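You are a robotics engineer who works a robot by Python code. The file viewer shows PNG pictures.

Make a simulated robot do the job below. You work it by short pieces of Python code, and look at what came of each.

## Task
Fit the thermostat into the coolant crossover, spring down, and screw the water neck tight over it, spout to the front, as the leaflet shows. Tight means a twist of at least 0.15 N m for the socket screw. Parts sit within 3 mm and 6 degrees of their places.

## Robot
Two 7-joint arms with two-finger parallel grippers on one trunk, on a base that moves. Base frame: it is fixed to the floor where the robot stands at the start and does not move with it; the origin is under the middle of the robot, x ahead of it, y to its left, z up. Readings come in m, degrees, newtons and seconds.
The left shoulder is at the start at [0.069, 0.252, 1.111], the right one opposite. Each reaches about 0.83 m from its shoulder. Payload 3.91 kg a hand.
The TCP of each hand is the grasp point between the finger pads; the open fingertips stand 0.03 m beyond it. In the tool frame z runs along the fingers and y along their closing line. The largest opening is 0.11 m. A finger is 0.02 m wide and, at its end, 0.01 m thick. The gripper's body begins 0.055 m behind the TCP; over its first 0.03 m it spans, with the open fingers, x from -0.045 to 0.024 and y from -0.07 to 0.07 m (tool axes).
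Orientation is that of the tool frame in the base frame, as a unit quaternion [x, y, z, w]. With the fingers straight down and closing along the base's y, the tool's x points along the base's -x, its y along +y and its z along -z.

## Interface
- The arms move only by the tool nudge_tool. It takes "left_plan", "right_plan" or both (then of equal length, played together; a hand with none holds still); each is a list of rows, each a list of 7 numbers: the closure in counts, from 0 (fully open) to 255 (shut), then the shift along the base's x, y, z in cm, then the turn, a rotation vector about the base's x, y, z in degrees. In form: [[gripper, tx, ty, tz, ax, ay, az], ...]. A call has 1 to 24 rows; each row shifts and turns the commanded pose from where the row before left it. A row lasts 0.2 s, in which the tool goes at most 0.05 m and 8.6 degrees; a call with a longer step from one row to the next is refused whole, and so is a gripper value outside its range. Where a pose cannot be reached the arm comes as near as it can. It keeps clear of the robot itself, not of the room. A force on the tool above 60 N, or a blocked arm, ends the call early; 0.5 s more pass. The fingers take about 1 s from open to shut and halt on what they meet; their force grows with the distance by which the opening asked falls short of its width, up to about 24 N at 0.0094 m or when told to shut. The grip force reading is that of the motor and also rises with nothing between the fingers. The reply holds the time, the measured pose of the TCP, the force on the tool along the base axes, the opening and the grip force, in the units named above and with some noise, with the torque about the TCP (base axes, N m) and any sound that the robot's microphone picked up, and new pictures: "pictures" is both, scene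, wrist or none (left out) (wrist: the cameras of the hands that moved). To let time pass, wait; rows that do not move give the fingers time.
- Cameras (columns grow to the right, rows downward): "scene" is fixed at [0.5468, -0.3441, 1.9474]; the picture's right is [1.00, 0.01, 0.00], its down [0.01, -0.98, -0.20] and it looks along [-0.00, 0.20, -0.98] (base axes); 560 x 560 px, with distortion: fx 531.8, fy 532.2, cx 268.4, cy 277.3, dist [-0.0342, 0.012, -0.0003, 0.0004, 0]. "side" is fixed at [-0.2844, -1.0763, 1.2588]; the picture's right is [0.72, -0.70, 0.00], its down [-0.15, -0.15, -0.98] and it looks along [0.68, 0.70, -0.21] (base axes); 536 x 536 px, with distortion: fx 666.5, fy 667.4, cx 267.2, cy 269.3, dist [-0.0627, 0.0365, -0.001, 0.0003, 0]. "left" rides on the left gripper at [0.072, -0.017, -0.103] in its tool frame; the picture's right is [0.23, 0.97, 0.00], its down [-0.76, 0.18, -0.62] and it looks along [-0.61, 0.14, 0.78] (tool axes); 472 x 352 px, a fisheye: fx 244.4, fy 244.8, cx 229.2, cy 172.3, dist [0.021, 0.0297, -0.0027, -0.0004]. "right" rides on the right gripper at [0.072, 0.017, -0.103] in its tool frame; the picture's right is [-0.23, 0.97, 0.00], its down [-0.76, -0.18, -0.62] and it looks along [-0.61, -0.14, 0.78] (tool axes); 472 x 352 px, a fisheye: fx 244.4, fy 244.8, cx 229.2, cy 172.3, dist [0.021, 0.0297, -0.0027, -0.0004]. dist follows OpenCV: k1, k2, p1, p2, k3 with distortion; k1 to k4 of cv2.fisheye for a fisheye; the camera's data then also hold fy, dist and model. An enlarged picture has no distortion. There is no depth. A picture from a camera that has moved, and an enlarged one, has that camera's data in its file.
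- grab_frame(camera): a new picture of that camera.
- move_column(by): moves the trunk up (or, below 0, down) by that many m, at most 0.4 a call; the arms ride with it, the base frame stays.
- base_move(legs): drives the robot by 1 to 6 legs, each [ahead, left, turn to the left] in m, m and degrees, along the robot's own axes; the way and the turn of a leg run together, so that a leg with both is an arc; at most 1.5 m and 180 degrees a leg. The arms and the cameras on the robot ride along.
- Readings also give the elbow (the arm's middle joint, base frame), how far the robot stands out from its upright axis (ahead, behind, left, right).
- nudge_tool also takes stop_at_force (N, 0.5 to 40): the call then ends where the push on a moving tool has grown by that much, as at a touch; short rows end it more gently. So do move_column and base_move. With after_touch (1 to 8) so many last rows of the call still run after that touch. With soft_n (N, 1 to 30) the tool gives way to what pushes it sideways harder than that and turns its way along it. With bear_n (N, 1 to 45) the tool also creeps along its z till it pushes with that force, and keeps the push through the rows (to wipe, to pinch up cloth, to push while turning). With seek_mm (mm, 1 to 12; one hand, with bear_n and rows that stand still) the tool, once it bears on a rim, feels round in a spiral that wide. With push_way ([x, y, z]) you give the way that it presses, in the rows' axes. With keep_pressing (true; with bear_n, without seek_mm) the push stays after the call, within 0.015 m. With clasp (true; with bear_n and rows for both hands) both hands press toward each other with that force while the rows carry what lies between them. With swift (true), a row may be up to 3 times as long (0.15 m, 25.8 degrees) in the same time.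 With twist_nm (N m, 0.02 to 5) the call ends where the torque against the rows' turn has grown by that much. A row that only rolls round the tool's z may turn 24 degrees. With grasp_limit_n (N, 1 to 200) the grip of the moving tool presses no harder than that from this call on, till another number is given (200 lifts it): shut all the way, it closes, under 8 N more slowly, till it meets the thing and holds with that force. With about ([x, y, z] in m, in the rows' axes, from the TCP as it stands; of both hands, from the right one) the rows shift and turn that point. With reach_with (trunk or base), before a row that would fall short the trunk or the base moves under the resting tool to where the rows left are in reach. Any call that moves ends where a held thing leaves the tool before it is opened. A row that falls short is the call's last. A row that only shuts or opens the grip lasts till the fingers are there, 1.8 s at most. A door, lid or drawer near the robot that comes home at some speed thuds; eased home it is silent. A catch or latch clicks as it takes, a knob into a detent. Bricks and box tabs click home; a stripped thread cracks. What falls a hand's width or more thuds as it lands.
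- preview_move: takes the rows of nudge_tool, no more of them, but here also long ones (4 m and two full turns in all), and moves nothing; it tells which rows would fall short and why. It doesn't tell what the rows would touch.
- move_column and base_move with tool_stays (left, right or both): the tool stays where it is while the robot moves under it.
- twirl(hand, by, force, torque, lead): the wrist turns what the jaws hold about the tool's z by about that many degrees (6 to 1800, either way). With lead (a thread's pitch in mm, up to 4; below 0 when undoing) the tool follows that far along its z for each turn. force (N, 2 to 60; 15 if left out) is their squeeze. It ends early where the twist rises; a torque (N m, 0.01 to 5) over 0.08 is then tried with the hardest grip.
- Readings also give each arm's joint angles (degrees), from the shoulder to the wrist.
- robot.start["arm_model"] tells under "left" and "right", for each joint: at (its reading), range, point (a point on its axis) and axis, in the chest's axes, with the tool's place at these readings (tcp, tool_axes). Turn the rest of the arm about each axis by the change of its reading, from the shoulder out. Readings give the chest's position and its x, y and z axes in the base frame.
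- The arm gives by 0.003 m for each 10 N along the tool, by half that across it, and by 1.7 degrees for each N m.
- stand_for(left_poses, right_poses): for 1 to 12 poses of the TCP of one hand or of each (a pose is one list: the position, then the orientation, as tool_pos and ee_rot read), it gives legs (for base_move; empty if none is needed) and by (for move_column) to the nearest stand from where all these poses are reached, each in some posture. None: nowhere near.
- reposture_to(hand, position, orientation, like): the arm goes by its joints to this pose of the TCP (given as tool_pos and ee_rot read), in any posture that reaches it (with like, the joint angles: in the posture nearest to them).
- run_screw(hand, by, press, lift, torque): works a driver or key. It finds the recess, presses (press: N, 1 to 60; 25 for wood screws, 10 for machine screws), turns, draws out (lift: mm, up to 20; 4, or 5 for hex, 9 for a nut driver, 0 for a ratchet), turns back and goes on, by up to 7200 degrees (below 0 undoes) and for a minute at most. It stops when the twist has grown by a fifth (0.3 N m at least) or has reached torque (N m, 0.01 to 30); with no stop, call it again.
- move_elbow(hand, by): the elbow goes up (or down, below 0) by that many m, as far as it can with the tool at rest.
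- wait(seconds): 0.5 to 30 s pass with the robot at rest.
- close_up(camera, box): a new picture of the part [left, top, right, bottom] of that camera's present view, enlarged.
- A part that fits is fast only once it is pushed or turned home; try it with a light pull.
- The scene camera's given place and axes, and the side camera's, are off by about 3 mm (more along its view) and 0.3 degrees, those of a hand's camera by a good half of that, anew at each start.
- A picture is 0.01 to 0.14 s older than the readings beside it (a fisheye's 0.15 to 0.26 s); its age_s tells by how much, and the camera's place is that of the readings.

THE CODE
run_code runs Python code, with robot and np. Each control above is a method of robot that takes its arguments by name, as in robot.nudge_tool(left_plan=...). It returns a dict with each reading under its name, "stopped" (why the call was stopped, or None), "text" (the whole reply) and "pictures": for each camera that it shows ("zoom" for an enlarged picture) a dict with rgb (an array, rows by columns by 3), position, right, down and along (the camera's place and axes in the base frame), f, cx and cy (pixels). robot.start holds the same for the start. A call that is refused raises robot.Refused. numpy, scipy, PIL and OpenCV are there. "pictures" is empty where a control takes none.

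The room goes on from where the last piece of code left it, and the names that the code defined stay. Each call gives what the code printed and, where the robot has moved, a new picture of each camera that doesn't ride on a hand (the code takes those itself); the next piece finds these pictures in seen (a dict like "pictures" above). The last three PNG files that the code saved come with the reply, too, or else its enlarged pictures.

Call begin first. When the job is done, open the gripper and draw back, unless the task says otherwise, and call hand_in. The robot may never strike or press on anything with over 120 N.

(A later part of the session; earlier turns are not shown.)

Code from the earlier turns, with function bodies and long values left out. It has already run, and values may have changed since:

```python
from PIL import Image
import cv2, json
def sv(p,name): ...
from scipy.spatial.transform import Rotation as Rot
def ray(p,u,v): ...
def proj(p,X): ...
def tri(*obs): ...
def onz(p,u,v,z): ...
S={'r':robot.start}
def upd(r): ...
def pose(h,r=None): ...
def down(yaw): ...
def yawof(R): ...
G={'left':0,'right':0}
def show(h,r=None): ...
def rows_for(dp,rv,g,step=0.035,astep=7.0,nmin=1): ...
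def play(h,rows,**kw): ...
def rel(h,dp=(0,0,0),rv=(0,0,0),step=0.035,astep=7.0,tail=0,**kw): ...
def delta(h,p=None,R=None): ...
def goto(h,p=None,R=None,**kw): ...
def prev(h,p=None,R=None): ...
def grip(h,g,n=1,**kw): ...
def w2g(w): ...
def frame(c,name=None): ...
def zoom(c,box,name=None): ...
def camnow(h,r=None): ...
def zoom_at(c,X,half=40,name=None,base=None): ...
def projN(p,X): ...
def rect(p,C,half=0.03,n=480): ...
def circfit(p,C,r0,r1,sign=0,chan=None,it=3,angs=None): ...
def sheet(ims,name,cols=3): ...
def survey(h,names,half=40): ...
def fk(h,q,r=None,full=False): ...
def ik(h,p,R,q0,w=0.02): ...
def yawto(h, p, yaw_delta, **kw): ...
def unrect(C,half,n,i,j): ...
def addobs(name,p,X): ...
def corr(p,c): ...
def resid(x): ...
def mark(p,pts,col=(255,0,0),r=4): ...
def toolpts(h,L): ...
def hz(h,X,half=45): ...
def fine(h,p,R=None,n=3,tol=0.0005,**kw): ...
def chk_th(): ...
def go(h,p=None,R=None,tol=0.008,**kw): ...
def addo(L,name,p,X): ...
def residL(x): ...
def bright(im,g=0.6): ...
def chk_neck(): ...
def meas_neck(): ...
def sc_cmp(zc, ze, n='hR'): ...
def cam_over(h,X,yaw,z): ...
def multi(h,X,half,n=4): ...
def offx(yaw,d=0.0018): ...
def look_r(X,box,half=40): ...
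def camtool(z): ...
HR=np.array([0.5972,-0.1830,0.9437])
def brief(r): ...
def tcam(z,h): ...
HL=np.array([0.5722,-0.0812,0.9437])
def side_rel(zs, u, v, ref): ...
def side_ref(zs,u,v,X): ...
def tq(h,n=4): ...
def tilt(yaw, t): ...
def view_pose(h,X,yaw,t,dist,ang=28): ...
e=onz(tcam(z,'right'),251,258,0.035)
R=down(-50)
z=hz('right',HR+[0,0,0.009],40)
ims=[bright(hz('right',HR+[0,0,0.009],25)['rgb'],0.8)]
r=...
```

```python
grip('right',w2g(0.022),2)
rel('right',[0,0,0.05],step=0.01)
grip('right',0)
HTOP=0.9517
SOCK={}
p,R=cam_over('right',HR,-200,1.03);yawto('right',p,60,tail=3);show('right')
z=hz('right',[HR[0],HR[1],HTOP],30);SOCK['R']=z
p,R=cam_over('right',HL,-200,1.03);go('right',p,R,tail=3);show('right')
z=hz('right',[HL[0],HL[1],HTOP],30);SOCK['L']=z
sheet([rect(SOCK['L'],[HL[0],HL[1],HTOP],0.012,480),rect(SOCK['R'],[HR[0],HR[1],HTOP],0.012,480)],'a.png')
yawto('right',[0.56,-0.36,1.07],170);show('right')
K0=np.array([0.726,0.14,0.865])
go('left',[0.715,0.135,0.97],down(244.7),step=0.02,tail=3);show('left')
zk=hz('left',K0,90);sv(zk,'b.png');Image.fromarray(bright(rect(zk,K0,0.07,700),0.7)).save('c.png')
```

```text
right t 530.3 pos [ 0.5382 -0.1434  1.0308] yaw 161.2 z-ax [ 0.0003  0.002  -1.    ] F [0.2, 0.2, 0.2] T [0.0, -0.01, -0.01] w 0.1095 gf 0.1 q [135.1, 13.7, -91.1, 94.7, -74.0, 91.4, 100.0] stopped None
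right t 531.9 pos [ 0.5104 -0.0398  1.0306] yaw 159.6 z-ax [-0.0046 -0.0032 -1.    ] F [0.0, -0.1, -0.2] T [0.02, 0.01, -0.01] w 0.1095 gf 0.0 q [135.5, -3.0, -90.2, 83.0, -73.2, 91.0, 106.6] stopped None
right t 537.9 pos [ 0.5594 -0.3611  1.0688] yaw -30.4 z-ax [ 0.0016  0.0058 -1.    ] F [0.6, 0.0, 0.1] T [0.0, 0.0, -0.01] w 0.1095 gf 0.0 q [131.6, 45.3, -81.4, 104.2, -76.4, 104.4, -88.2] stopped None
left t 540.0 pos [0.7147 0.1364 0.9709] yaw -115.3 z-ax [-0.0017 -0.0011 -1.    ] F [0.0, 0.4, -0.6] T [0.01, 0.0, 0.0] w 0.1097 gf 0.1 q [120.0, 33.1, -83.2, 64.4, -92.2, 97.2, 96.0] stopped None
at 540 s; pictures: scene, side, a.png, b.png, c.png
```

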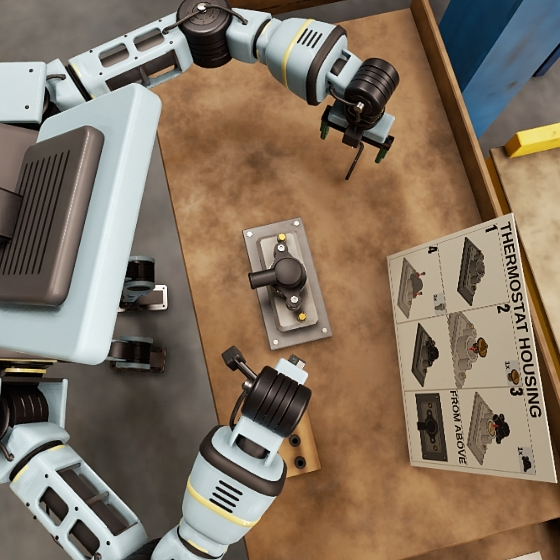

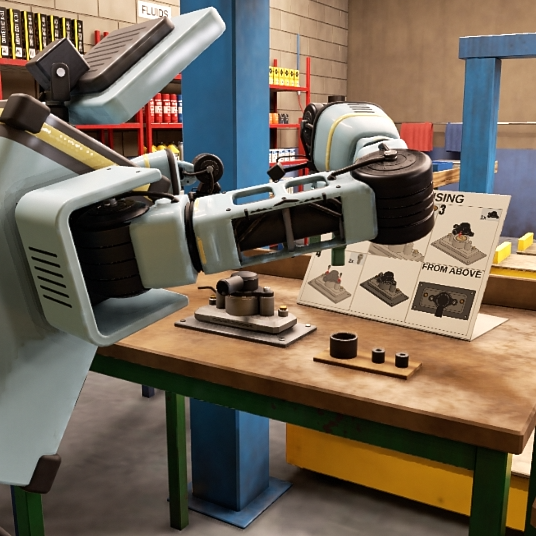

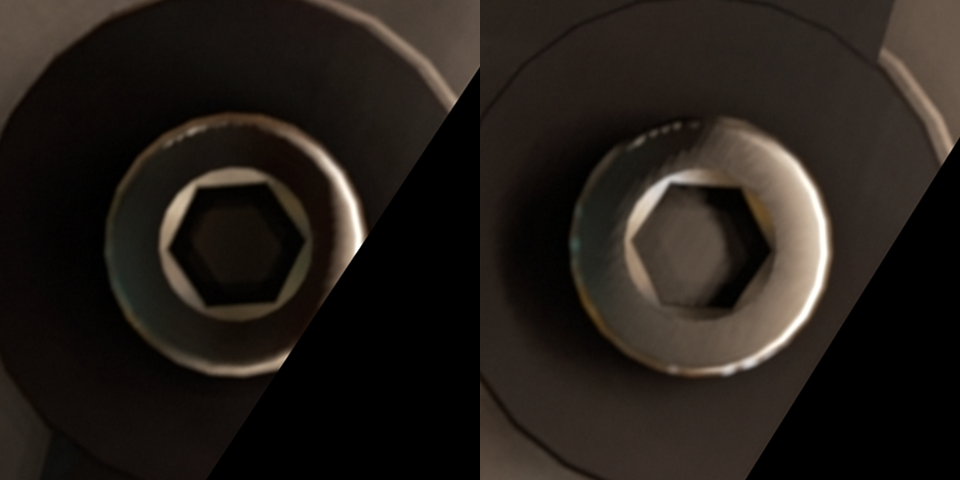

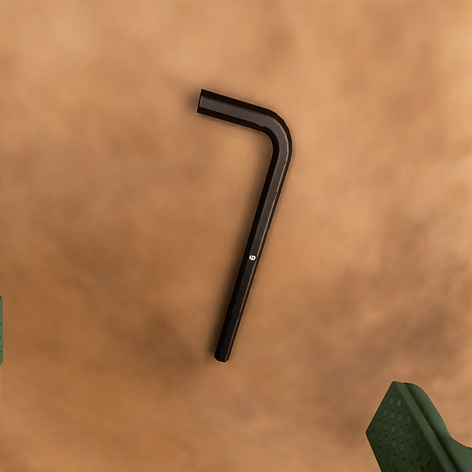

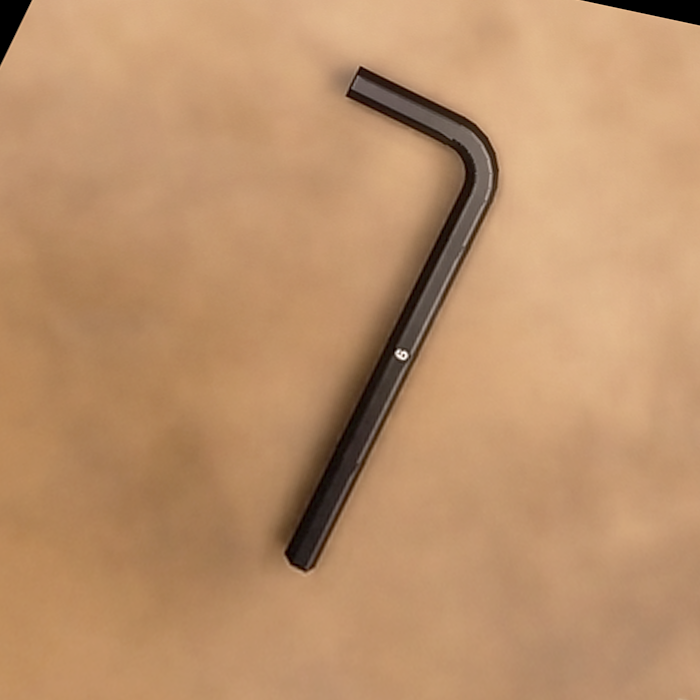

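```python
def Rax(x,z):
    x=np.array(x,float);z=np.array(z,float);z/=np.linalg.norm(z);x=x-z*(x@z);x/=np.linalg.norm(x);return Rot.from_matrix(np.array([x,np.cross(z,x),z]).T)
def handover(Kg,a):
    # Kg: key point held by left; a: left lean from vertical toward -y
    s,c=np.sin(np.radians(a)),np.cos(np.radians(a))
    RL=Rax([0,-c,s],[0,-s,-c]);pL=np.array(Kg)-RL.apply([0,0,0.027])
    corner=np.array(Kg)+RL.apply([0.058,0,0])
    RR=Rax(RL.apply([0,1,0]),RL.apply([-1,0,0]));pR=corner-RR.apply([0.004,0,0.005])
    return pL,RL,pR,RR
for Kg in ([0.56,0.03,0.98],[0.52,0.02,1.0],[0.5,-0.02,1.0]):
  for a in (45,55,65):
    pL,RL,pR,RR=handover(Kg,a)
    qL,eL=ik('left',pL,RL,np.array([110,60,-70,100,-60,80,-100.]));qR,eR=ik('right',pR,RR,np.array([130,0,-90,90,-70,60,-100.]))
    print(Kg,a,qL.round(0),round(eL,1),qR.round(0),round(eR,1),fk('left',qL,full=True)[2][3],fk('right',qR,full=True)[2][3])
print(yawof(RL),S['r']['left_joint angles'])
```

```text
[0.56, 0.03, 0.98] 45 [110.  61. -76. 109. -60.  65. -48.] 0.0 [ 124.   14.  -88.   92.  -75.   49. -105.] 0.0 [0.3312 0.387  1.0944] [ 0.4742 -0.4438  1.1428]
[0.56, 0.03, 0.98] 55 [106.  63. -75. 108. -51.  59. -58.] 0.0 [ 129.    8.  -90.   86.  -72.   58. -104.] 0.0 [0.316  0.3956 1.0822] [ 0.4738 -0.4099  1.1726]
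[0.56, 0.03, 0.98] 65 [100.  65. -73. 106. -40.  55. -69.] 0.0 [ 133.    1.  -92.   79.  -70.   67. -104.] 0.0 [0.3047 0.4002 1.068 ] [ 0.4685 -0.3701  1.1953]
[0.52, 0.02, 1.0] 45 [112.  64. -75. 118. -60.  64. -41.] 0.0 [127.  17. -88. 102. -77.  48. -97.] 0.0 [0.3144 0.3981 1.1029] [ 0.4687 -0.4621  1.1617]
[0.52, 0.02, 1.0] 55 [107.  68. -75. 117. -51.  57. -52.] 0.0 [132.  11. -90.  96. -73.  57. -96.] 0.0 [0.2959 0.4077 1.0923] [ 0.4684 -0.4283  1.1916]
[0.52, 0.02, 1.0] 65 [102.  70. -74. 116. -40.  51. -64.] 0.0 [136.   5. -91.  89. -70.  66. -97.] 0.0 [0.2822 0.4132 1.0809] [ 0.4638 -0.3893  1.215 ]
[0.5, -0.02, 1.0] 45 [113.  61. -76. 123. -65.  60. -32.] 0.0 [127.  24. -88. 111. -78.  47. -94.] 0.0 [0.3316 0.3872 1.1029] [ 0.4571 -0.5035  1.1616]
[0.5, -0.02, 1.0] 55 [108.  65. -76. 123. -57.  51. -43.] 0.0 [133.  19. -89. 106. -74.  56. -93.] 0.0 [0.3108 0.3995 1.0916] [ 0.4606 -0.4704  1.1932]
[0.5, -0.02, 1.0] 65 [103.  67. -76. 122. -46.  45. -57.] 0.0 [137.  12. -91.  99. -70.  65. -93.] 0.0 [0.2948 0.407  1.0793] [ 0.46   -0.4323  1.2194]
90.0 [120.0, 33.1, -83.2, 64.4, -92.2, 97.2, 96.0]
at 540 s; pictures: none, as the robot has not moved
```

```python
u=np.array([np.cos(np.radians(64.2)),np.sin(np.radians(64.2)),0])
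KT=np.array([0.7161,0.0969,0.863]);KG=KT+0.034*u
G['left']=w2g(0.026)
goto('left',[KG[0],KG[1],0.902],down(244.2),step=0.01,stop_at_force=4,tail=3);show('left')
zk=hz('left',KG,80);tz=tcam(zk,'left')
Image.fromarray(bright(mark(tz,[[x,0,0.039] for x in (-0.034,0,0.058)]+[[sx*0.01,sy*S['r']['left_width']/2,0.03] for sx in(-1,1) for sy in(-1,1)]),0.8)).save('a.png')
```

```text
left t 543.6 pos [0.7302 0.1258 0.9017] yaw -115.7 z-ax [-0.0017 -0.0011 -1.    ] F [-0.3, -0.1, 0.1] T [-0.01, -0.02, -0.02] w 0.0262 gf 0.2 q [114.1, 29.3, -84.6, 58.4, -94.9, 90.5, 93.0] stopped None
at 544 s; pictures: scene, side, a.png
```

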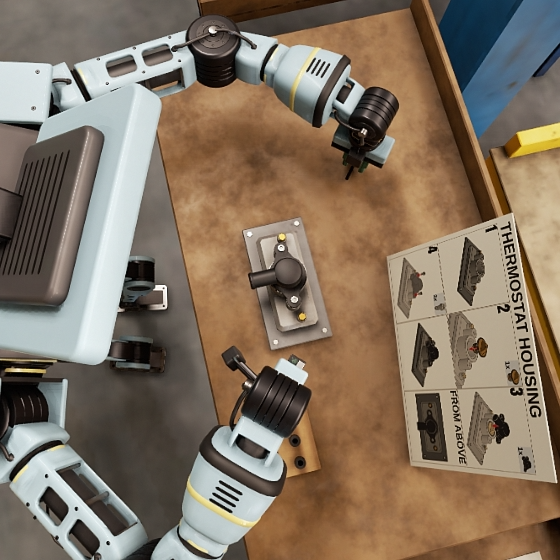

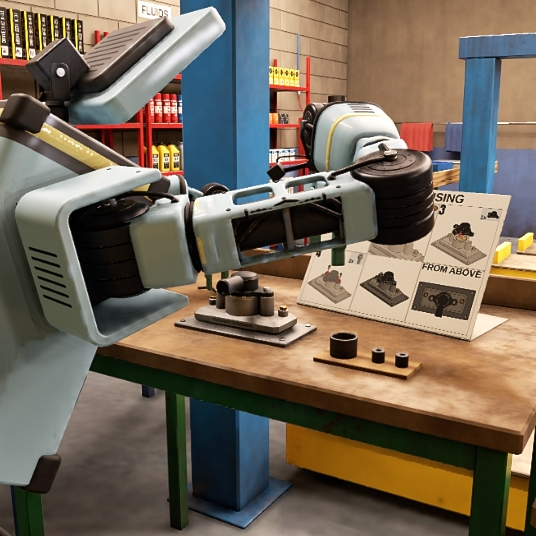

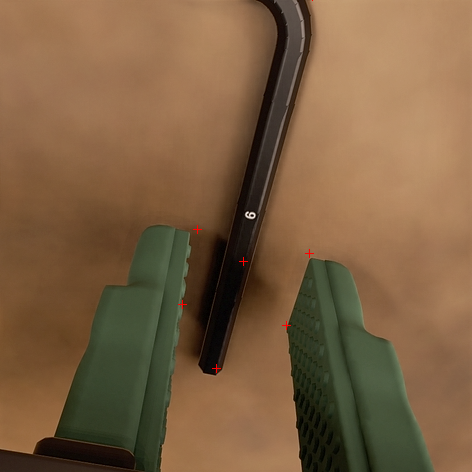

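```python
rel('left',down(244.2).apply([0,-0.0008,0])+[0,0,-0.006],step=0.002,stop_at_force=3)
rel('left',[0,0,-0.01],step=0.0007,stop_at_force=3);show('left')
upd(robot.wait(seconds=0.5));show('left')
Kpick=pose('left')
rel('left',[0,0,0.0002],tail=1)
grip('left',w2g(0.012),2);grip('left',255,3,grasp_limit_n=12);show('left')
zk=hz('left',KG+0.02*u,100);Image.fromarray(bright(zk['rgb'],0.8)).save('a.png');Zk0=zk
```

```text
STOP stopped in row 11 (left hand): the force on the tool changed by as much as was asked; the commanded pose now lies on the row's line, as far along as the tool got
left t 547.6 pos [0.73   0.1261 0.8909] yaw -115.7 z-ax [-0.0017 -0.0011 -1.    ] F [0.3, -2.0, 0.2] T [0.01, 0.01, 0.03] w 0.0262 gf 0.1 q [113.0, 29.4, -84.8, 58.6, -95.3, 89.4, 93.2] stopped stopped in row 11 (left hand): the force on the tool changed by as much as was asked; the commanded pose now lies on the row's line, as far along as the tool got
left t 548.1 pos [0.73   0.1261 0.8909] yaw -115.7 z-ax [-0.0023 -0.0038 -1.    ] F [-0.1, -1.2, 0.2] T [-0.03, -0.01, 0.02] w 0.0262 gf 0.1 q [113.0, 29.4, -84.8, 58.5, -95.3, 89.4, 93.2] stopped None
left t 550.7 pos [0.7301 0.126  0.8913] yaw -115.7 z-ax [-0.0011  0.0017 -1.    ] F [-0.1, -0.1, -0.2] T [0.0, 0.01, 0.0] w 0.0064 gf 12.5 q [113.1, 29.3, -84.9, 58.6, -95.5, 89.5, 93.3] stopped None
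at 551 s; pictures: scene, side, a.png
```

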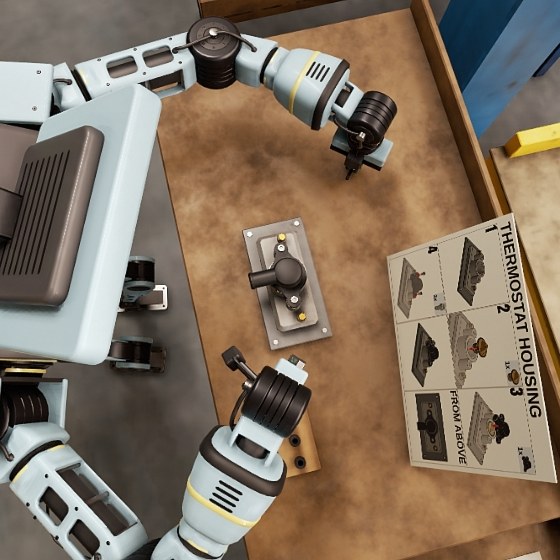

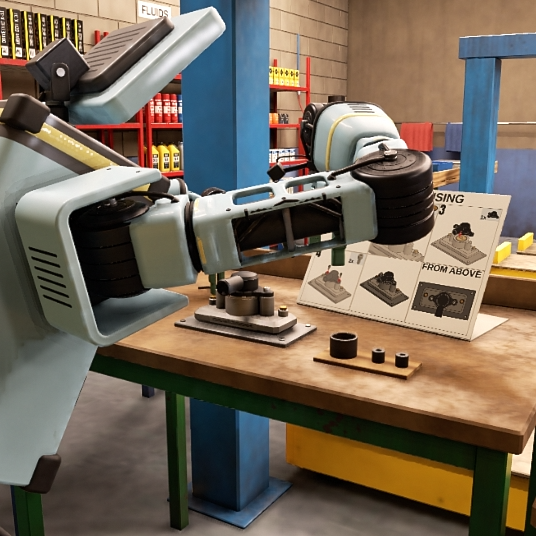

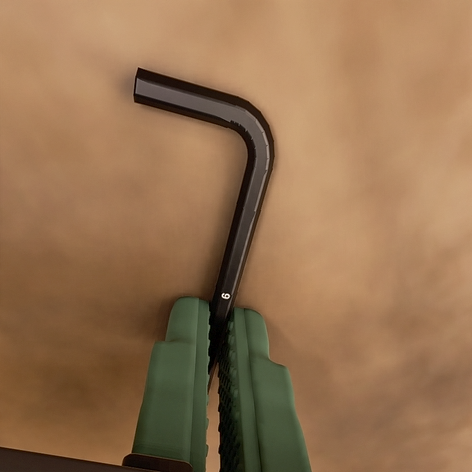

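```python
rel('left',[0,0,0.01],step=0.002,tail=2);upd(robot.wait(seconds=2));show('left')
def keyview_L(name):
    b=frame('left');tb=tcam(b,'left');uu,vv=proj(tb,[0.025,0,0.027]);z=zoom('left',[uu-100,max(0,vv-100),uu+100,max(0,vv-100)+200]);tz=tcam(z,'left')
    return tz
def rect_tool(tz,C,half,n,ax=('y','x')):
    # view in tool plane z=C[2]: right=+y, up=+x
    t=(np.arange(n)-(n-1)/2)*2*half/n
    X=np.zeros((n,n,3));X[...,1]=C[1]+t[None,:];X[...,0]=C[0]-t[:,None];X[...,2]=C[2]
    u_,v_=projN(tz,X);return cv2.remap(tz['rgb'],u_.astype('f4'),v_.astype('f4'),cv2.INTER_CUBIC)
t1=keyview_L('a.png')
sheet([bright(rect_tool(tcam(Zk0,'left'),[0.025,-0.005,0.024],0.05,500),0.7),bright(rect_tool(t1,[0.025,-0.005,0.024],0.05,500),0.7)],'a.png')
```

```text
left t 554.2 pos [0.7291 0.1271 0.8998] yaw -115.8 z-ax [-0.0017 -0.0011 -1.    ] F [-0.7, 0.4, 0.0] T [0.0, 0.02, 0.01] w 0.0064 gf 12.6 q [113.9, 29.6, -84.6, 58.9, -95.2, 90.4, 93.3] stopped None
at 554 s; pictures: scene, side, a.png
```

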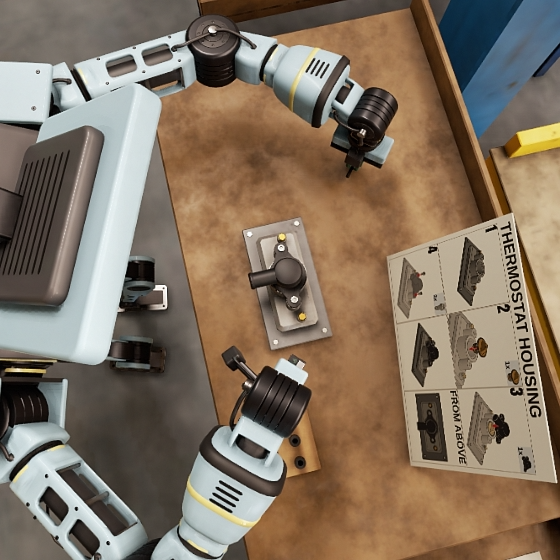

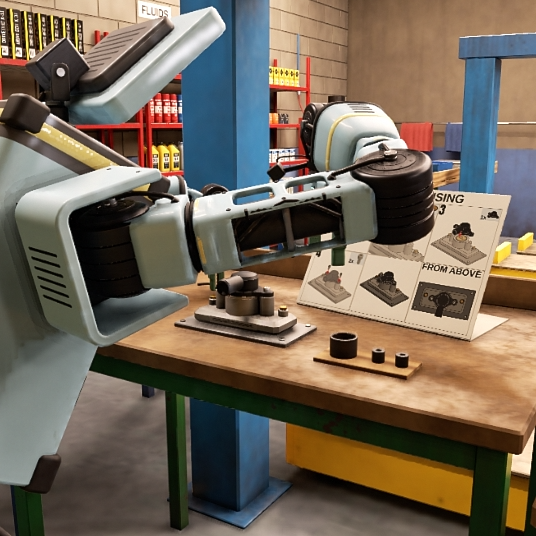

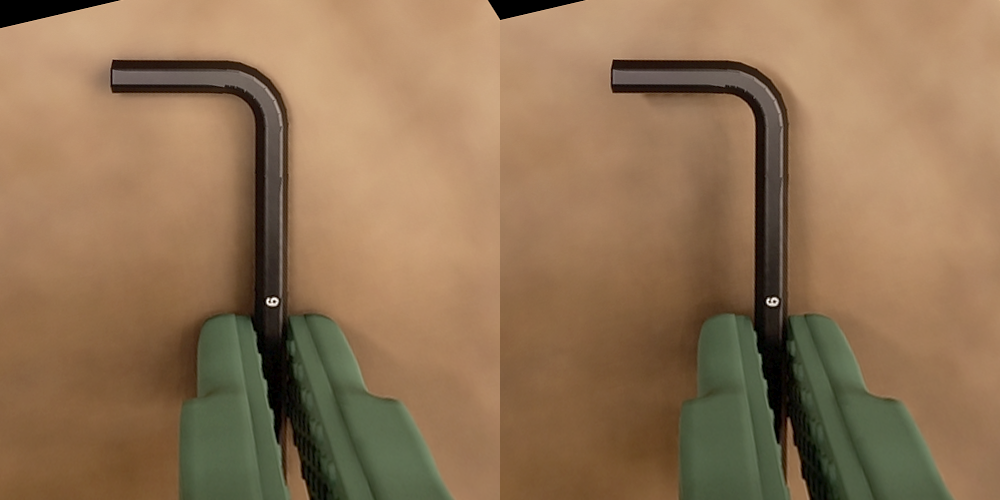

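```python
rel('left',[0,0,0.08],step=0.015)
yawto('left',[0.58,0.08,1.0],90-244.2,step=0.02,astep=6);show('left')
pL,RL,pR,RR=handover([0.56,0.03,0.98],55)
go('left',pL,RL,step=0.015,astep=5,tail=3);show('left')
t1=keyview_L('a.png')
Image.fromarray(bright(rect_tool(t1,[0.025,-0.005,0.024],0.05,500),0.7)).save('a.png')
def rgrip_pose(back=0.0,xs=0.004,zs=0.008):
    p,R=pose('left')
    corner=p+R.apply([0.0597,-0.0003,0.027]);RR=Rax(R.apply([0,1,0]),R.apply([-1,0,0]))
    return corner-RR.apply([xs,0,zs+back]),RR
pR,RR=rgrip_pose(0.06);print(pR,RR.as_matrix()[:,2]);prev('right',pR,RR)
```

```text
left t 561.9 pos [0.5791 0.0828 0.9996] yaw 90.0 z-ax [ 0.0014 -0.0071 -1.    ] F [-0.2, 0.5, -0.2] T [0.0, 0.04, 0.02] w 0.0064 gf 12.6 q [121.9, 45.1, -79.5, 103.8, -84.9, 101.3, -30.6] stopped None
left t 564.7 pos [0.5599 0.0507 0.9959] yaw 90.4 z-ax [-0.0044 -0.8182 -0.5749] F [-0.2, 0.3, -0.7] T [0.0, -0.02, 0.02] w 0.0064 gf 12.8 q [97.4, 61.3, -62.9, 107.4, -55.4, 63.9, -53.3] stopped None
[ 0.5646 -0.0448  1.0848] [-0.0039  0.5749 -0.8182]
every row is in reach
at 565 s; pictures: scene, side, a.png
```

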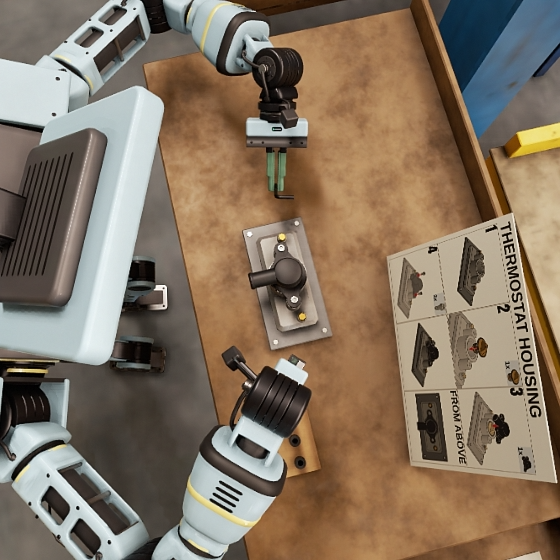

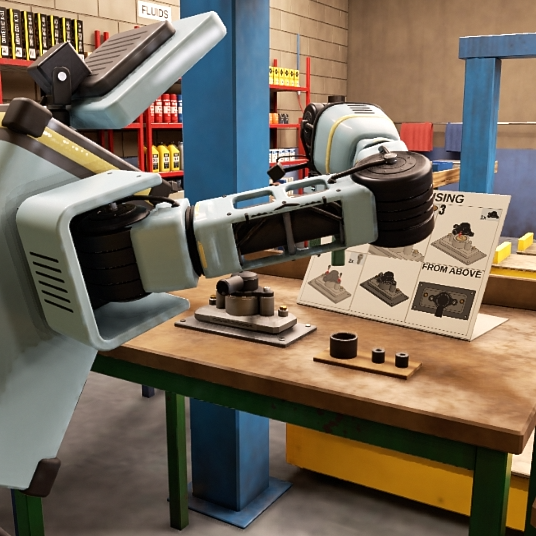

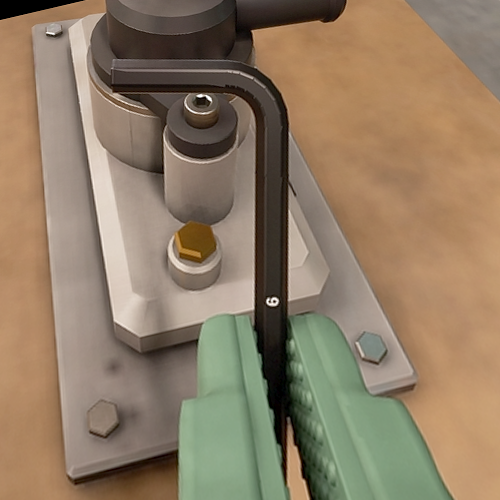

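```python
G['right']=w2g(0.03)
p1,RR=rgrip_pose(0.09)
go('right',[0.56,-0.20,1.11],RR,step=0.025,astep=6)
go('right',p1,RR,step=0.02)
p2,RR=rgrip_pose(0.035)
goto('right',p2,RR,step=0.008,stop_at_force=4,tail=3);show('right');show('left')
def keyview_R(half=90,X=(0,0,0.04)):
    b=frame('right');tb=tcam(b,'right');uu,vv=proj(tb,X);v0=min(max(0,vv-half),352-2*half);z=zoom('right',[uu-half,v0,uu+half,v0+2*half]);return tcam(z,'right')
def both_views(zs=0.043):
    tr=keyview_R();w=S['r']['right_width']/2
    Image.fromarray(bright(mark(tr,[[0.004-0.001,0.0012,zs+0.015],[0.003,0.0012,zs+0.045],[0.003,0.0012,zs+0.0917],[-0.029,0.0012,zs]]+[[sx*0.01-0.001,sy*w+0.0012,0.03] for sx in(-1,1) for sy in(-1,1)]),0.7)).save('a.png')
    b=frame('left');z=zoom('left',[140,0,340,200]);tl=tcam(z,'left');Image.fromarray(bright(tl['rgb'],0.7)).save('b.png');return tr,tl
tr,tl=both_views()
```

```text
right t 571.5 pos [ 0.5656 -0.0306  1.0656] yaw 0.1 z-ax [-0.0038  0.5739 -0.8189] F [0.2, 0.7, -0.3] T [0.01, -0.03, -0.03] w 0.0308 gf 0.0 q [121.9, 10.1, -74.7, 87.7, -80.4, 71.5, -101.8] stopped None
left t 571.5 pos [0.5599 0.0507 0.9959] yaw 90.3 z-ax [-0.005  -0.8164 -0.5775] F [0.4, 0.2, -0.2] T [0.01, -0.03, 0.0] w 0.0064 gf 12.6 q [96.8, 61.2, -62.6, 107.3, -55.7, 64.0, -53.5] stopped None
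at 572 s; pictures: scene, side, a.png, b.png
```

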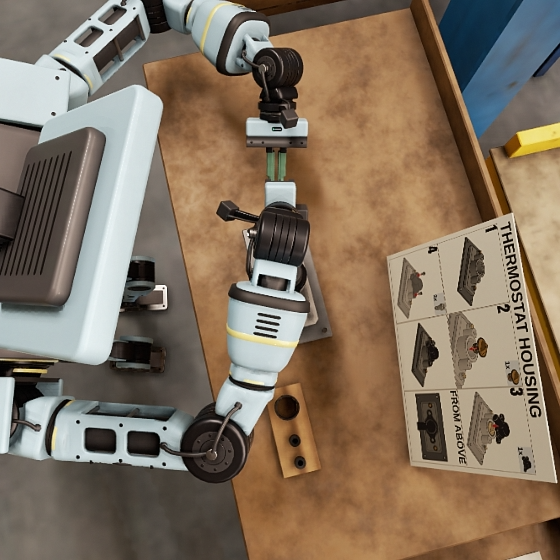

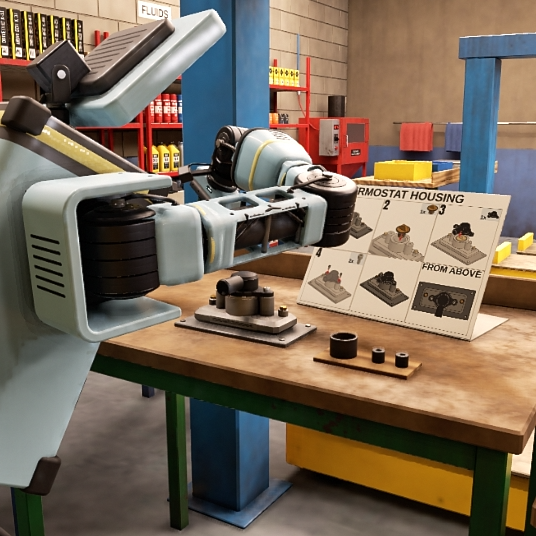

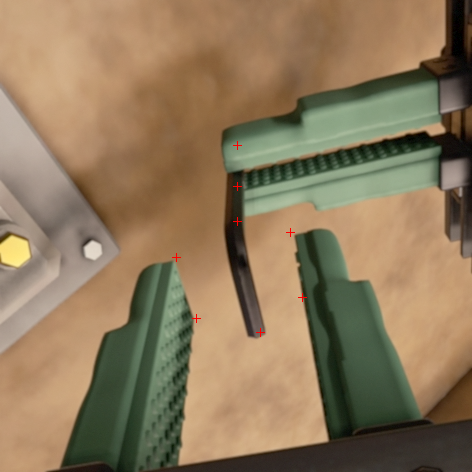

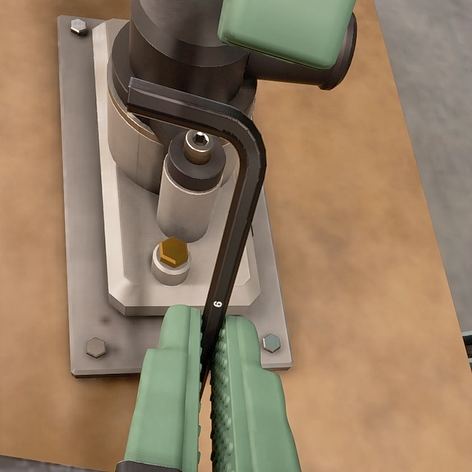

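```python
RR=pose('right')[1]
rel('right',RR.apply([0,-0.0007,0.035]),step=0.005,stop_at_force=3,tail=2)
grip('right',w2g(0.013),2);show('right');show('left')
tr,tl=both_views(0.008)
Image.fromarray(bright(rect_tool(tl,[0.045,-0.005,0.0105],0.04,500),0.7)).save('c.png')
```

```text
right t 574.5 pos [ 0.5653 -0.0115  1.037 ] yaw -0.0 z-ax [ 0.      0.5791 -0.8153] F [-0.8, 0.0, -0.5] T [-0.04, 0.01, -0.02] w 0.0128 gf 0.1 q [119.5, 7.9, -76.7, 86.7, -83.4, 68.5, -101.7] stopped None
left t 574.5 pos [0.5599 0.0507 0.9959] yaw 90.3 z-ax [-0.005  -0.8164 -0.5775] F [-0.2, -0.2, 0.0] T [0.01, 0.0, -0.03] w 0.0064 gf 12.4 q [96.8, 61.2, -62.6, 107.3, -55.7, 64.0, -53.5] stopped None
at 575 s; pictures: scene, side, a.png, b.png, c.png
```

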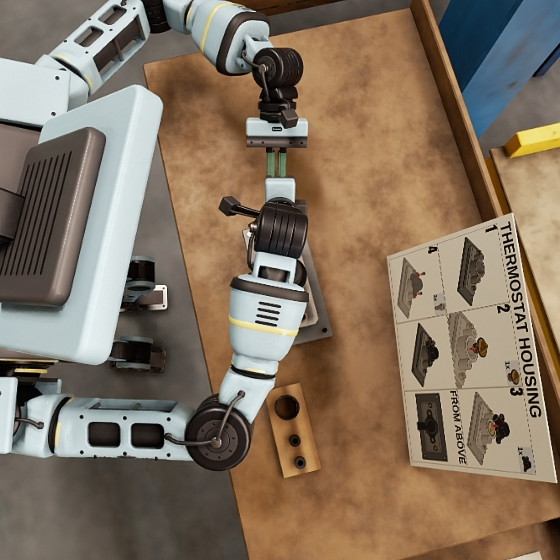

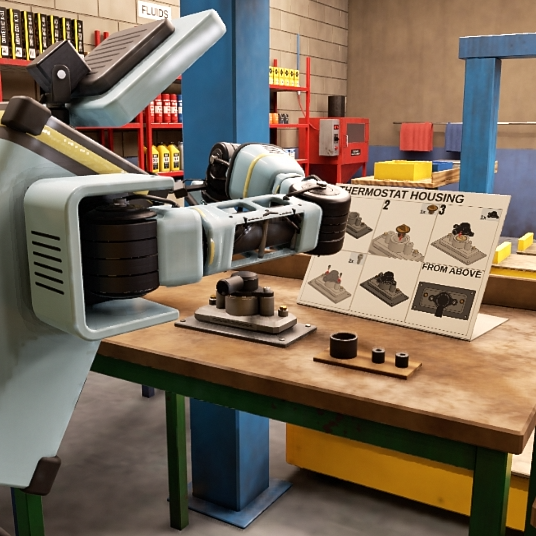

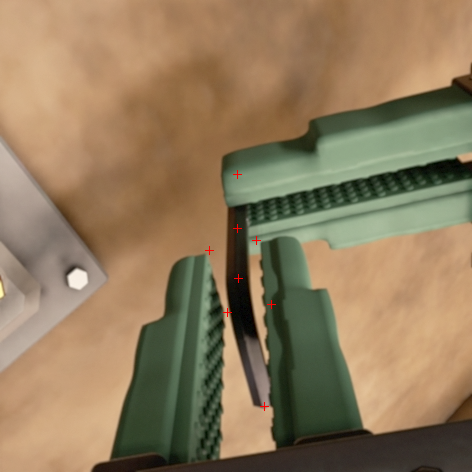

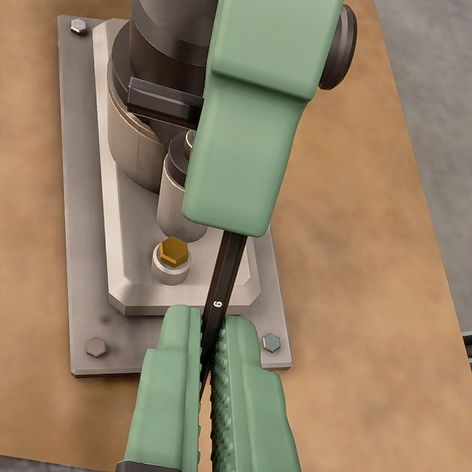

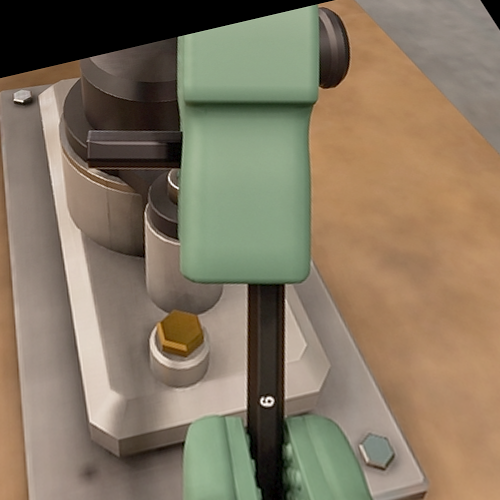

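```python
grip('right',255,3,grasp_limit_n=200);show('right');show('left')
HO={'L':pose('left'),'R':pose('right'),'qL':S['r']['left_joint angles'],'qR':S['r']['right_joint angles']}
tr_ho,tl_ho=both_views(0.008)
assert 0.003<S['r']['right_width']<0.008 and S['r']['right_grasp_force']>15
grip('left',w2g(0.028),2);show('right')
RL=pose('left')[1]
rel('left',RL.apply([0,0,-0.04]),step=0.008,tail=2);show('left')
tr,tl=both_views(0.008)
Image.fromarray(bright(rect_tool(tl,[0.015,-0.005,0.067],0.06,600),0.7)).save('c.png')
```

```text
right t 575.5 pos [ 0.5652 -0.0115  1.0371] yaw -0.0 z-ax [ 0.      0.5811 -0.8138] F [0.0, 0.1, 0.4] T [0.01, 0.04, 0.0] w 0.0057 gf 24.1 q [119.5, 7.9, -76.7, 86.7, -83.4, 68.5, -101.7] stopped None
left t 575.5 pos [0.5599 0.0507 0.9958] yaw 90.4 z-ax [-0.0044 -0.8168 -0.577 ] F [-0.4, -0.1, 0.3] T [-0.01, 0.0, 0.03] w 0.0064 gf 13.1 q [96.7, 61.2, -62.6, 107.3, -55.7, 63.9, -53.5] stopped None
right t 576.3 pos [ 0.5653 -0.0116  1.0369] yaw -0.0 z-ax [ 0.0019  0.5791 -0.8153] F [-0.4, 0.1, -0.2] T [-0.02, 0.0, 0.02] w 0.0057 gf 24.2 q [119.5, 7.9, -76.8, 86.7, -83.4, 68.5, -101.7] stopped None
left t 577.8 pos [0.56   0.0831 1.0208] yaw 90.4 z-ax [-0.0044 -0.8168 -0.577 ] F [0.4, -0.1, 0.8] T [0.0, -0.02, 0.01] w 0.028 gf 0.2 q [97.9, 64.3, -59.9, 105.4, -52.1, 68.9, -55.3] stopped None
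at 578 s; pictures: scene, side, a.png, b.png, c.png
```

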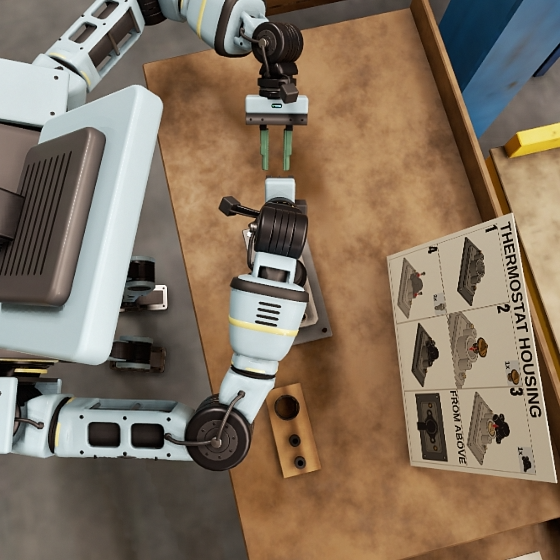

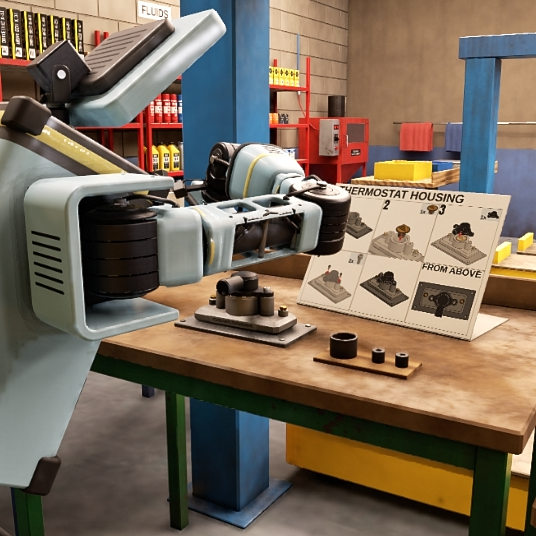

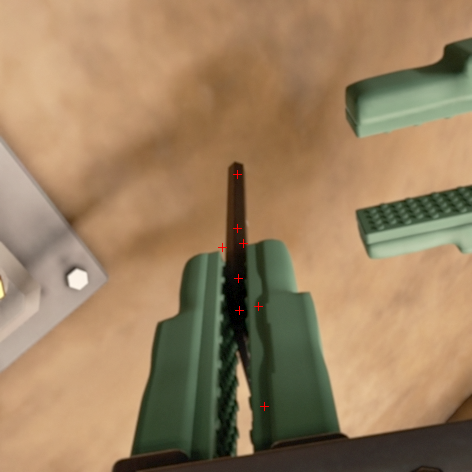

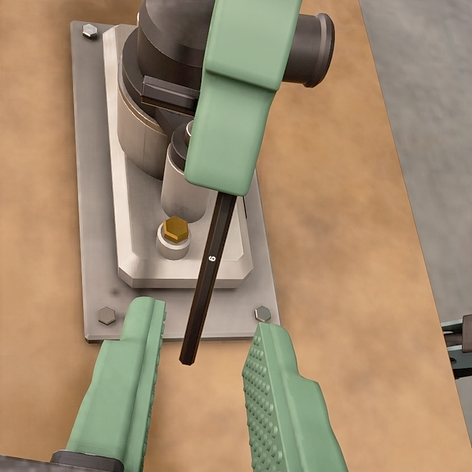

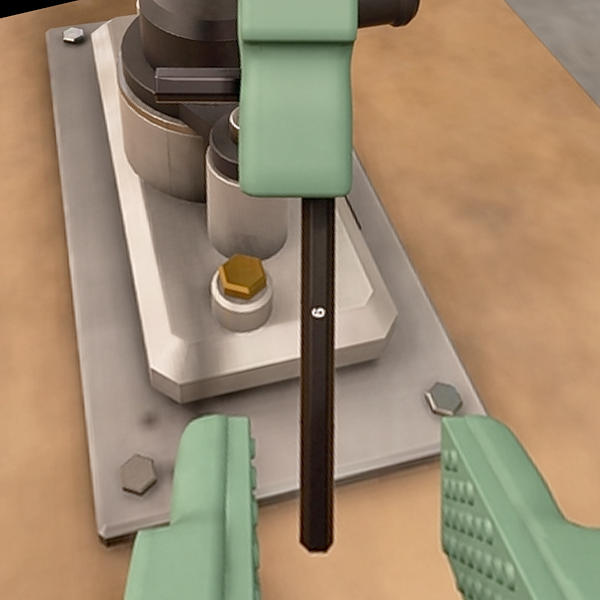

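```python
rel('left',RL.apply([0,0,-0.05])+[0,0.03,0],step=0.015)
rel('right',[0,0,0.06],step=0.015)
TIP=np.array([0.005,0,0.1034])
def tip_pose(X,yaw):
    R=down(yaw);return np.array(X)-R.apply(TIP),R
SL=np.array([0.5722,-0.0812,HTOP]);SR=np.array([0.5975,-0.1820,HTOP])
p,R=tip_pose(SL+[0,0,0.04],4.2);go('right',p,R,step=0.015,astep=5);show('right')
go('left',[0.58,0.16,1.04],down(90),step=0.02)
yawto('left',None,170);show('left')
p,R=view_pose('left',SL+[0,0,0.004],262,45,0.235);print(p);prev('left',p,R)
go('left',p,R,step=0.02,tail=2);show('left')
p,R=tip_pose(SL+[0,0,0.010],4.2);goto('right',p,R,step=0.006,stop_at_force=3,tail=3);show('right')
def watch(X,hl=28,hr=24):
    zl=hz('left',np.array(X)+[0,0,0.003],hl);Image.fromarray(np.rot90(bright(zl['rgb'],0.7),2)).save('a.png')
    tr=keyview_R(hr,(0.004,0.001,0.105));Image.fromarray(bright(tr['rgb'],0.7)).save('b.png');return zl,tr
zl,tr=watch(SL)
```

```text
right t 582.4 pos [ 0.5773 -0.0802  1.0951] yaw 4.0 z-ax [ 0.  0. -1.] F [-0.3, -0.2, -0.6] T [0.03, 0.0, 0.0] w 0.0057 gf 24.0 q [136.1, -0.8, -83.1, 69.5, -75.8, 102.0, -111.1] stopped None
left t 590.4 pos [0.5789 0.1588 1.0394] yaw -99.8 z-ax [-0.0031 -0.0026 -1.    ] F [-0.6, 0.0, -0.5] T [0.0, 0.02, 0.04] w 0.028 gf 0.2 q [132.4, 53.9, -86.6, 100.8, -79.3, 102.3, 128.4] stopped None
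[0.5862 0.0182 1.0023]
every row is in reach
left t 592.4 pos [0.5853 0.0169 1.0047] yaw -98.6 z-ax [-0.1018 -0.698  -0.7088] F [-0.3, -0.2, 0.8] T [-0.04, -0.02, -0.01] w 0.028 gf 0.1 q [113.3, 51.0, -76.9, 98.6, -56.9, 71.0, 125.4] stopped None
right t 594.4 pos [ 0.5742 -0.0803  1.0641] yaw 4.4 z-ax [-0.0021  0.0019 -1.    ] F [0.0, 0.6, -0.4] T [0.01, 0.0, -0.01] w 0.0057 gf 24.5 q [134.6, 0.2, -85.3, 72.8, -76.4, 98.8, -110.0] stopped None
at 594 s; pictures: scene, side, a.png, b.png
```

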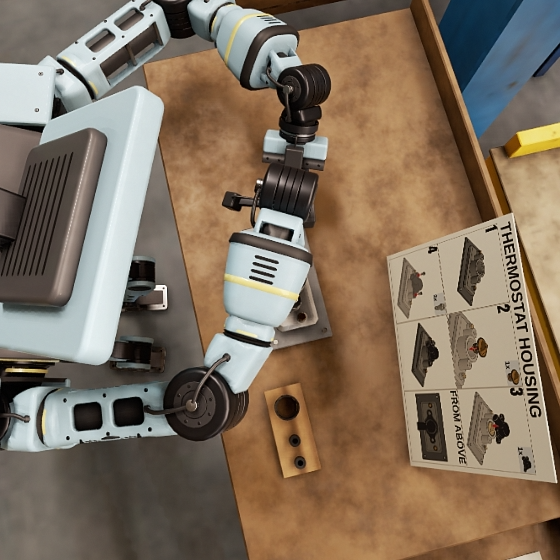

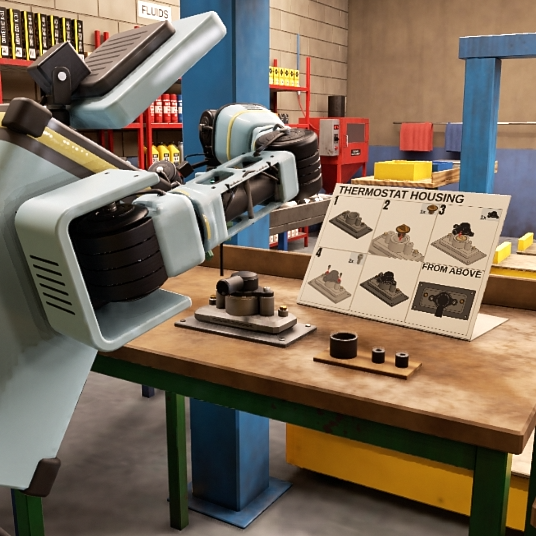

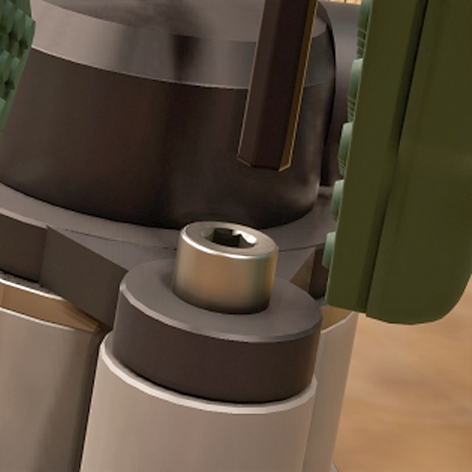

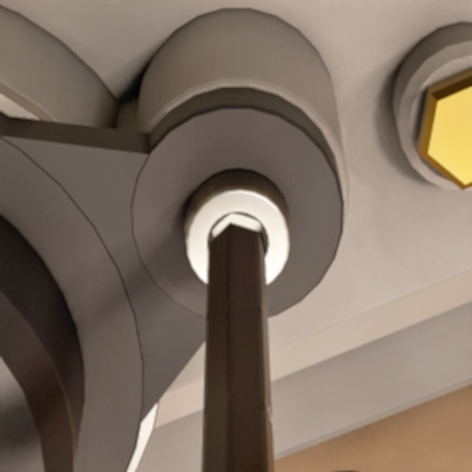

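```python
def world_cam(tz,h):
    p,R=pose(h);q=dict(tz);q['position']=p+R.apply(tz['position'])
    for k in('right','down','along'): q[k]=R.apply(tz[k])
    return q
def rel_tri(X,*views):
    obs=[]
    for cam,(us,vs),(ut,vt) in views:
        o,d=ray(cam,us,vs);L=(np.array(X)-o)@d;q=dict(cam);q['position']=np.array(X)-d*L;obs.append((q,ut,vt))
    T,e=tri(*obs);return (T-X),e*1000
f=lambda u,v:(471-u,471-v)
d,e=rel_tri(SL,(zl,f(230,239),f(265,160)),(world_cam(tr,'right'),(238,239),(236,249)));print(d*1000,e)
# lean of the key as the left camera sees it
print(projN(zl,SL),projN(zl,SL+[0,0,0.03]))
rel('right',[-d[0],-d[1],-(d[2]-0.002)],step=0.002,stop_at_force=3,tail=3);show('right')
zl,tr=watch(SL,24,20)
```

```text
[-2.6962  0.1634 11.3109] [0.0702 0.0702]
(np.float64(233.84137488445938), np.float64(220.60186990884887)) (np.float64(196.0860899352157), np.float64(442.9478623574393))
right t 596.2 pos [ 0.5787 -0.0818  1.0552] yaw 4.4 z-ax [-0.0021  0.0019 -1.    ] F [-0.2, -0.8, 0.0] T [0.02, 0.0, -0.02] w 0.0057 gf 24.0 q [133.7, 0.4, -85.9, 72.9, -77.1, 98.1, -110.3] stopped None
at 596 s; pictures: scene, side, a.png, b.png
```

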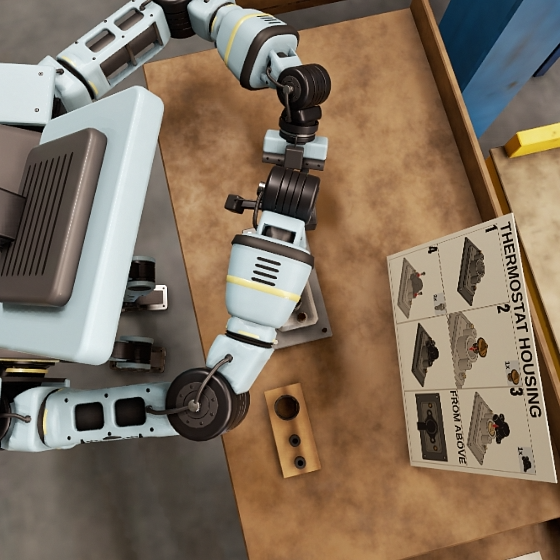

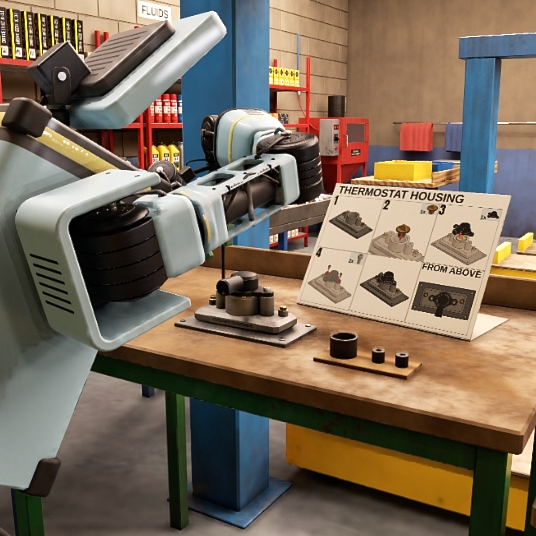

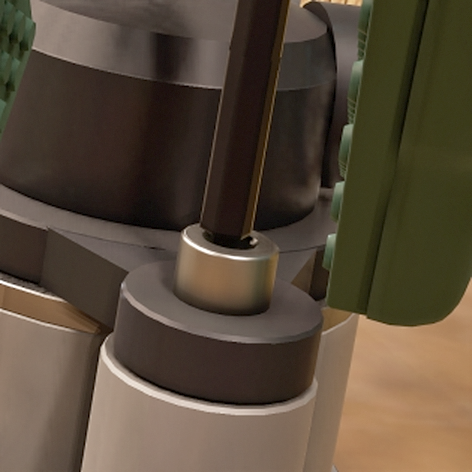

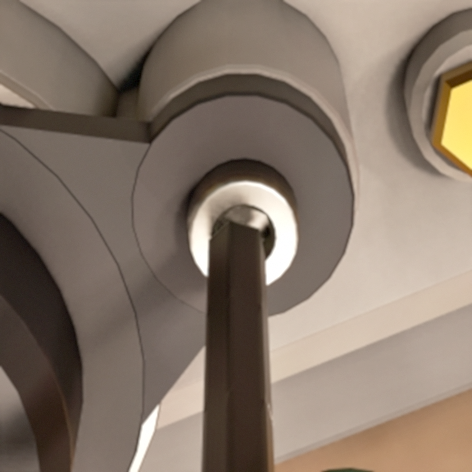

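```python
d,e=rel_tri(SL,(zl,f(230,241),f(226,228)),(world_cam(tr,'right'),(242,235),(236,249)));print(d*1000,e)
rel('right',[-d[0],-d[1],-(d[2]-0.0008)],step=0.002,stop_at_force=3,tail=3);show('right')
zl,tr=watch(SL)
sheet([np.rot90(bright(zl['rgb'],0.7),2),bright(tr['rgb'],0.7)],'c.png')
rel('right',[0,0,-0.007],step=0.0005,stop_at_force=3);show('right')
upd(robot.wait(seconds=0.5));show('right')
zl,tr=watch(SL)
```

```text
[ 0.8714 -0.8373  1.4272] [0.1332 0.1332]
right t 597.2 pos [ 0.5761 -0.0802  1.0538] yaw 4.4 z-ax [-0.0021  0.0019 -1.    ] F [0.3, -0.1, 0.9] T [0.0, 0.01, 0.01] w 0.0057 gf 24.3 q [133.7, 0.3, -85.9, 73.0, -77.1, 98.0, -110.1] stopped None
right t 600.2 pos [ 0.5781 -0.0786  1.0491] yaw 4.4 z-ax [ 0.  0. -1.] F [1.4, 0.3, 2.4] T [-0.05, -0.02, -0.04] w 0.0057 gf 24.1 q [133.2, 0.4, -86.2, 73.5, -77.6, 97.6, -109.9] stopped None
right t 600.7 pos [ 0.5781 -0.0786  1.0491] yaw 4.4 z-ax [-0.0001  0.002  -1.    ] F [1.9, -0.7, 2.5] T [-0.04, -0.02, 0.0] w 0.0057 gf 24.3 q [133.2, 0.4, -86.2, 73.5, -77.6, 97.5, -109.9] stopped None
at 601 s; pictures: scene, side, c.png, a.png, b.png
```

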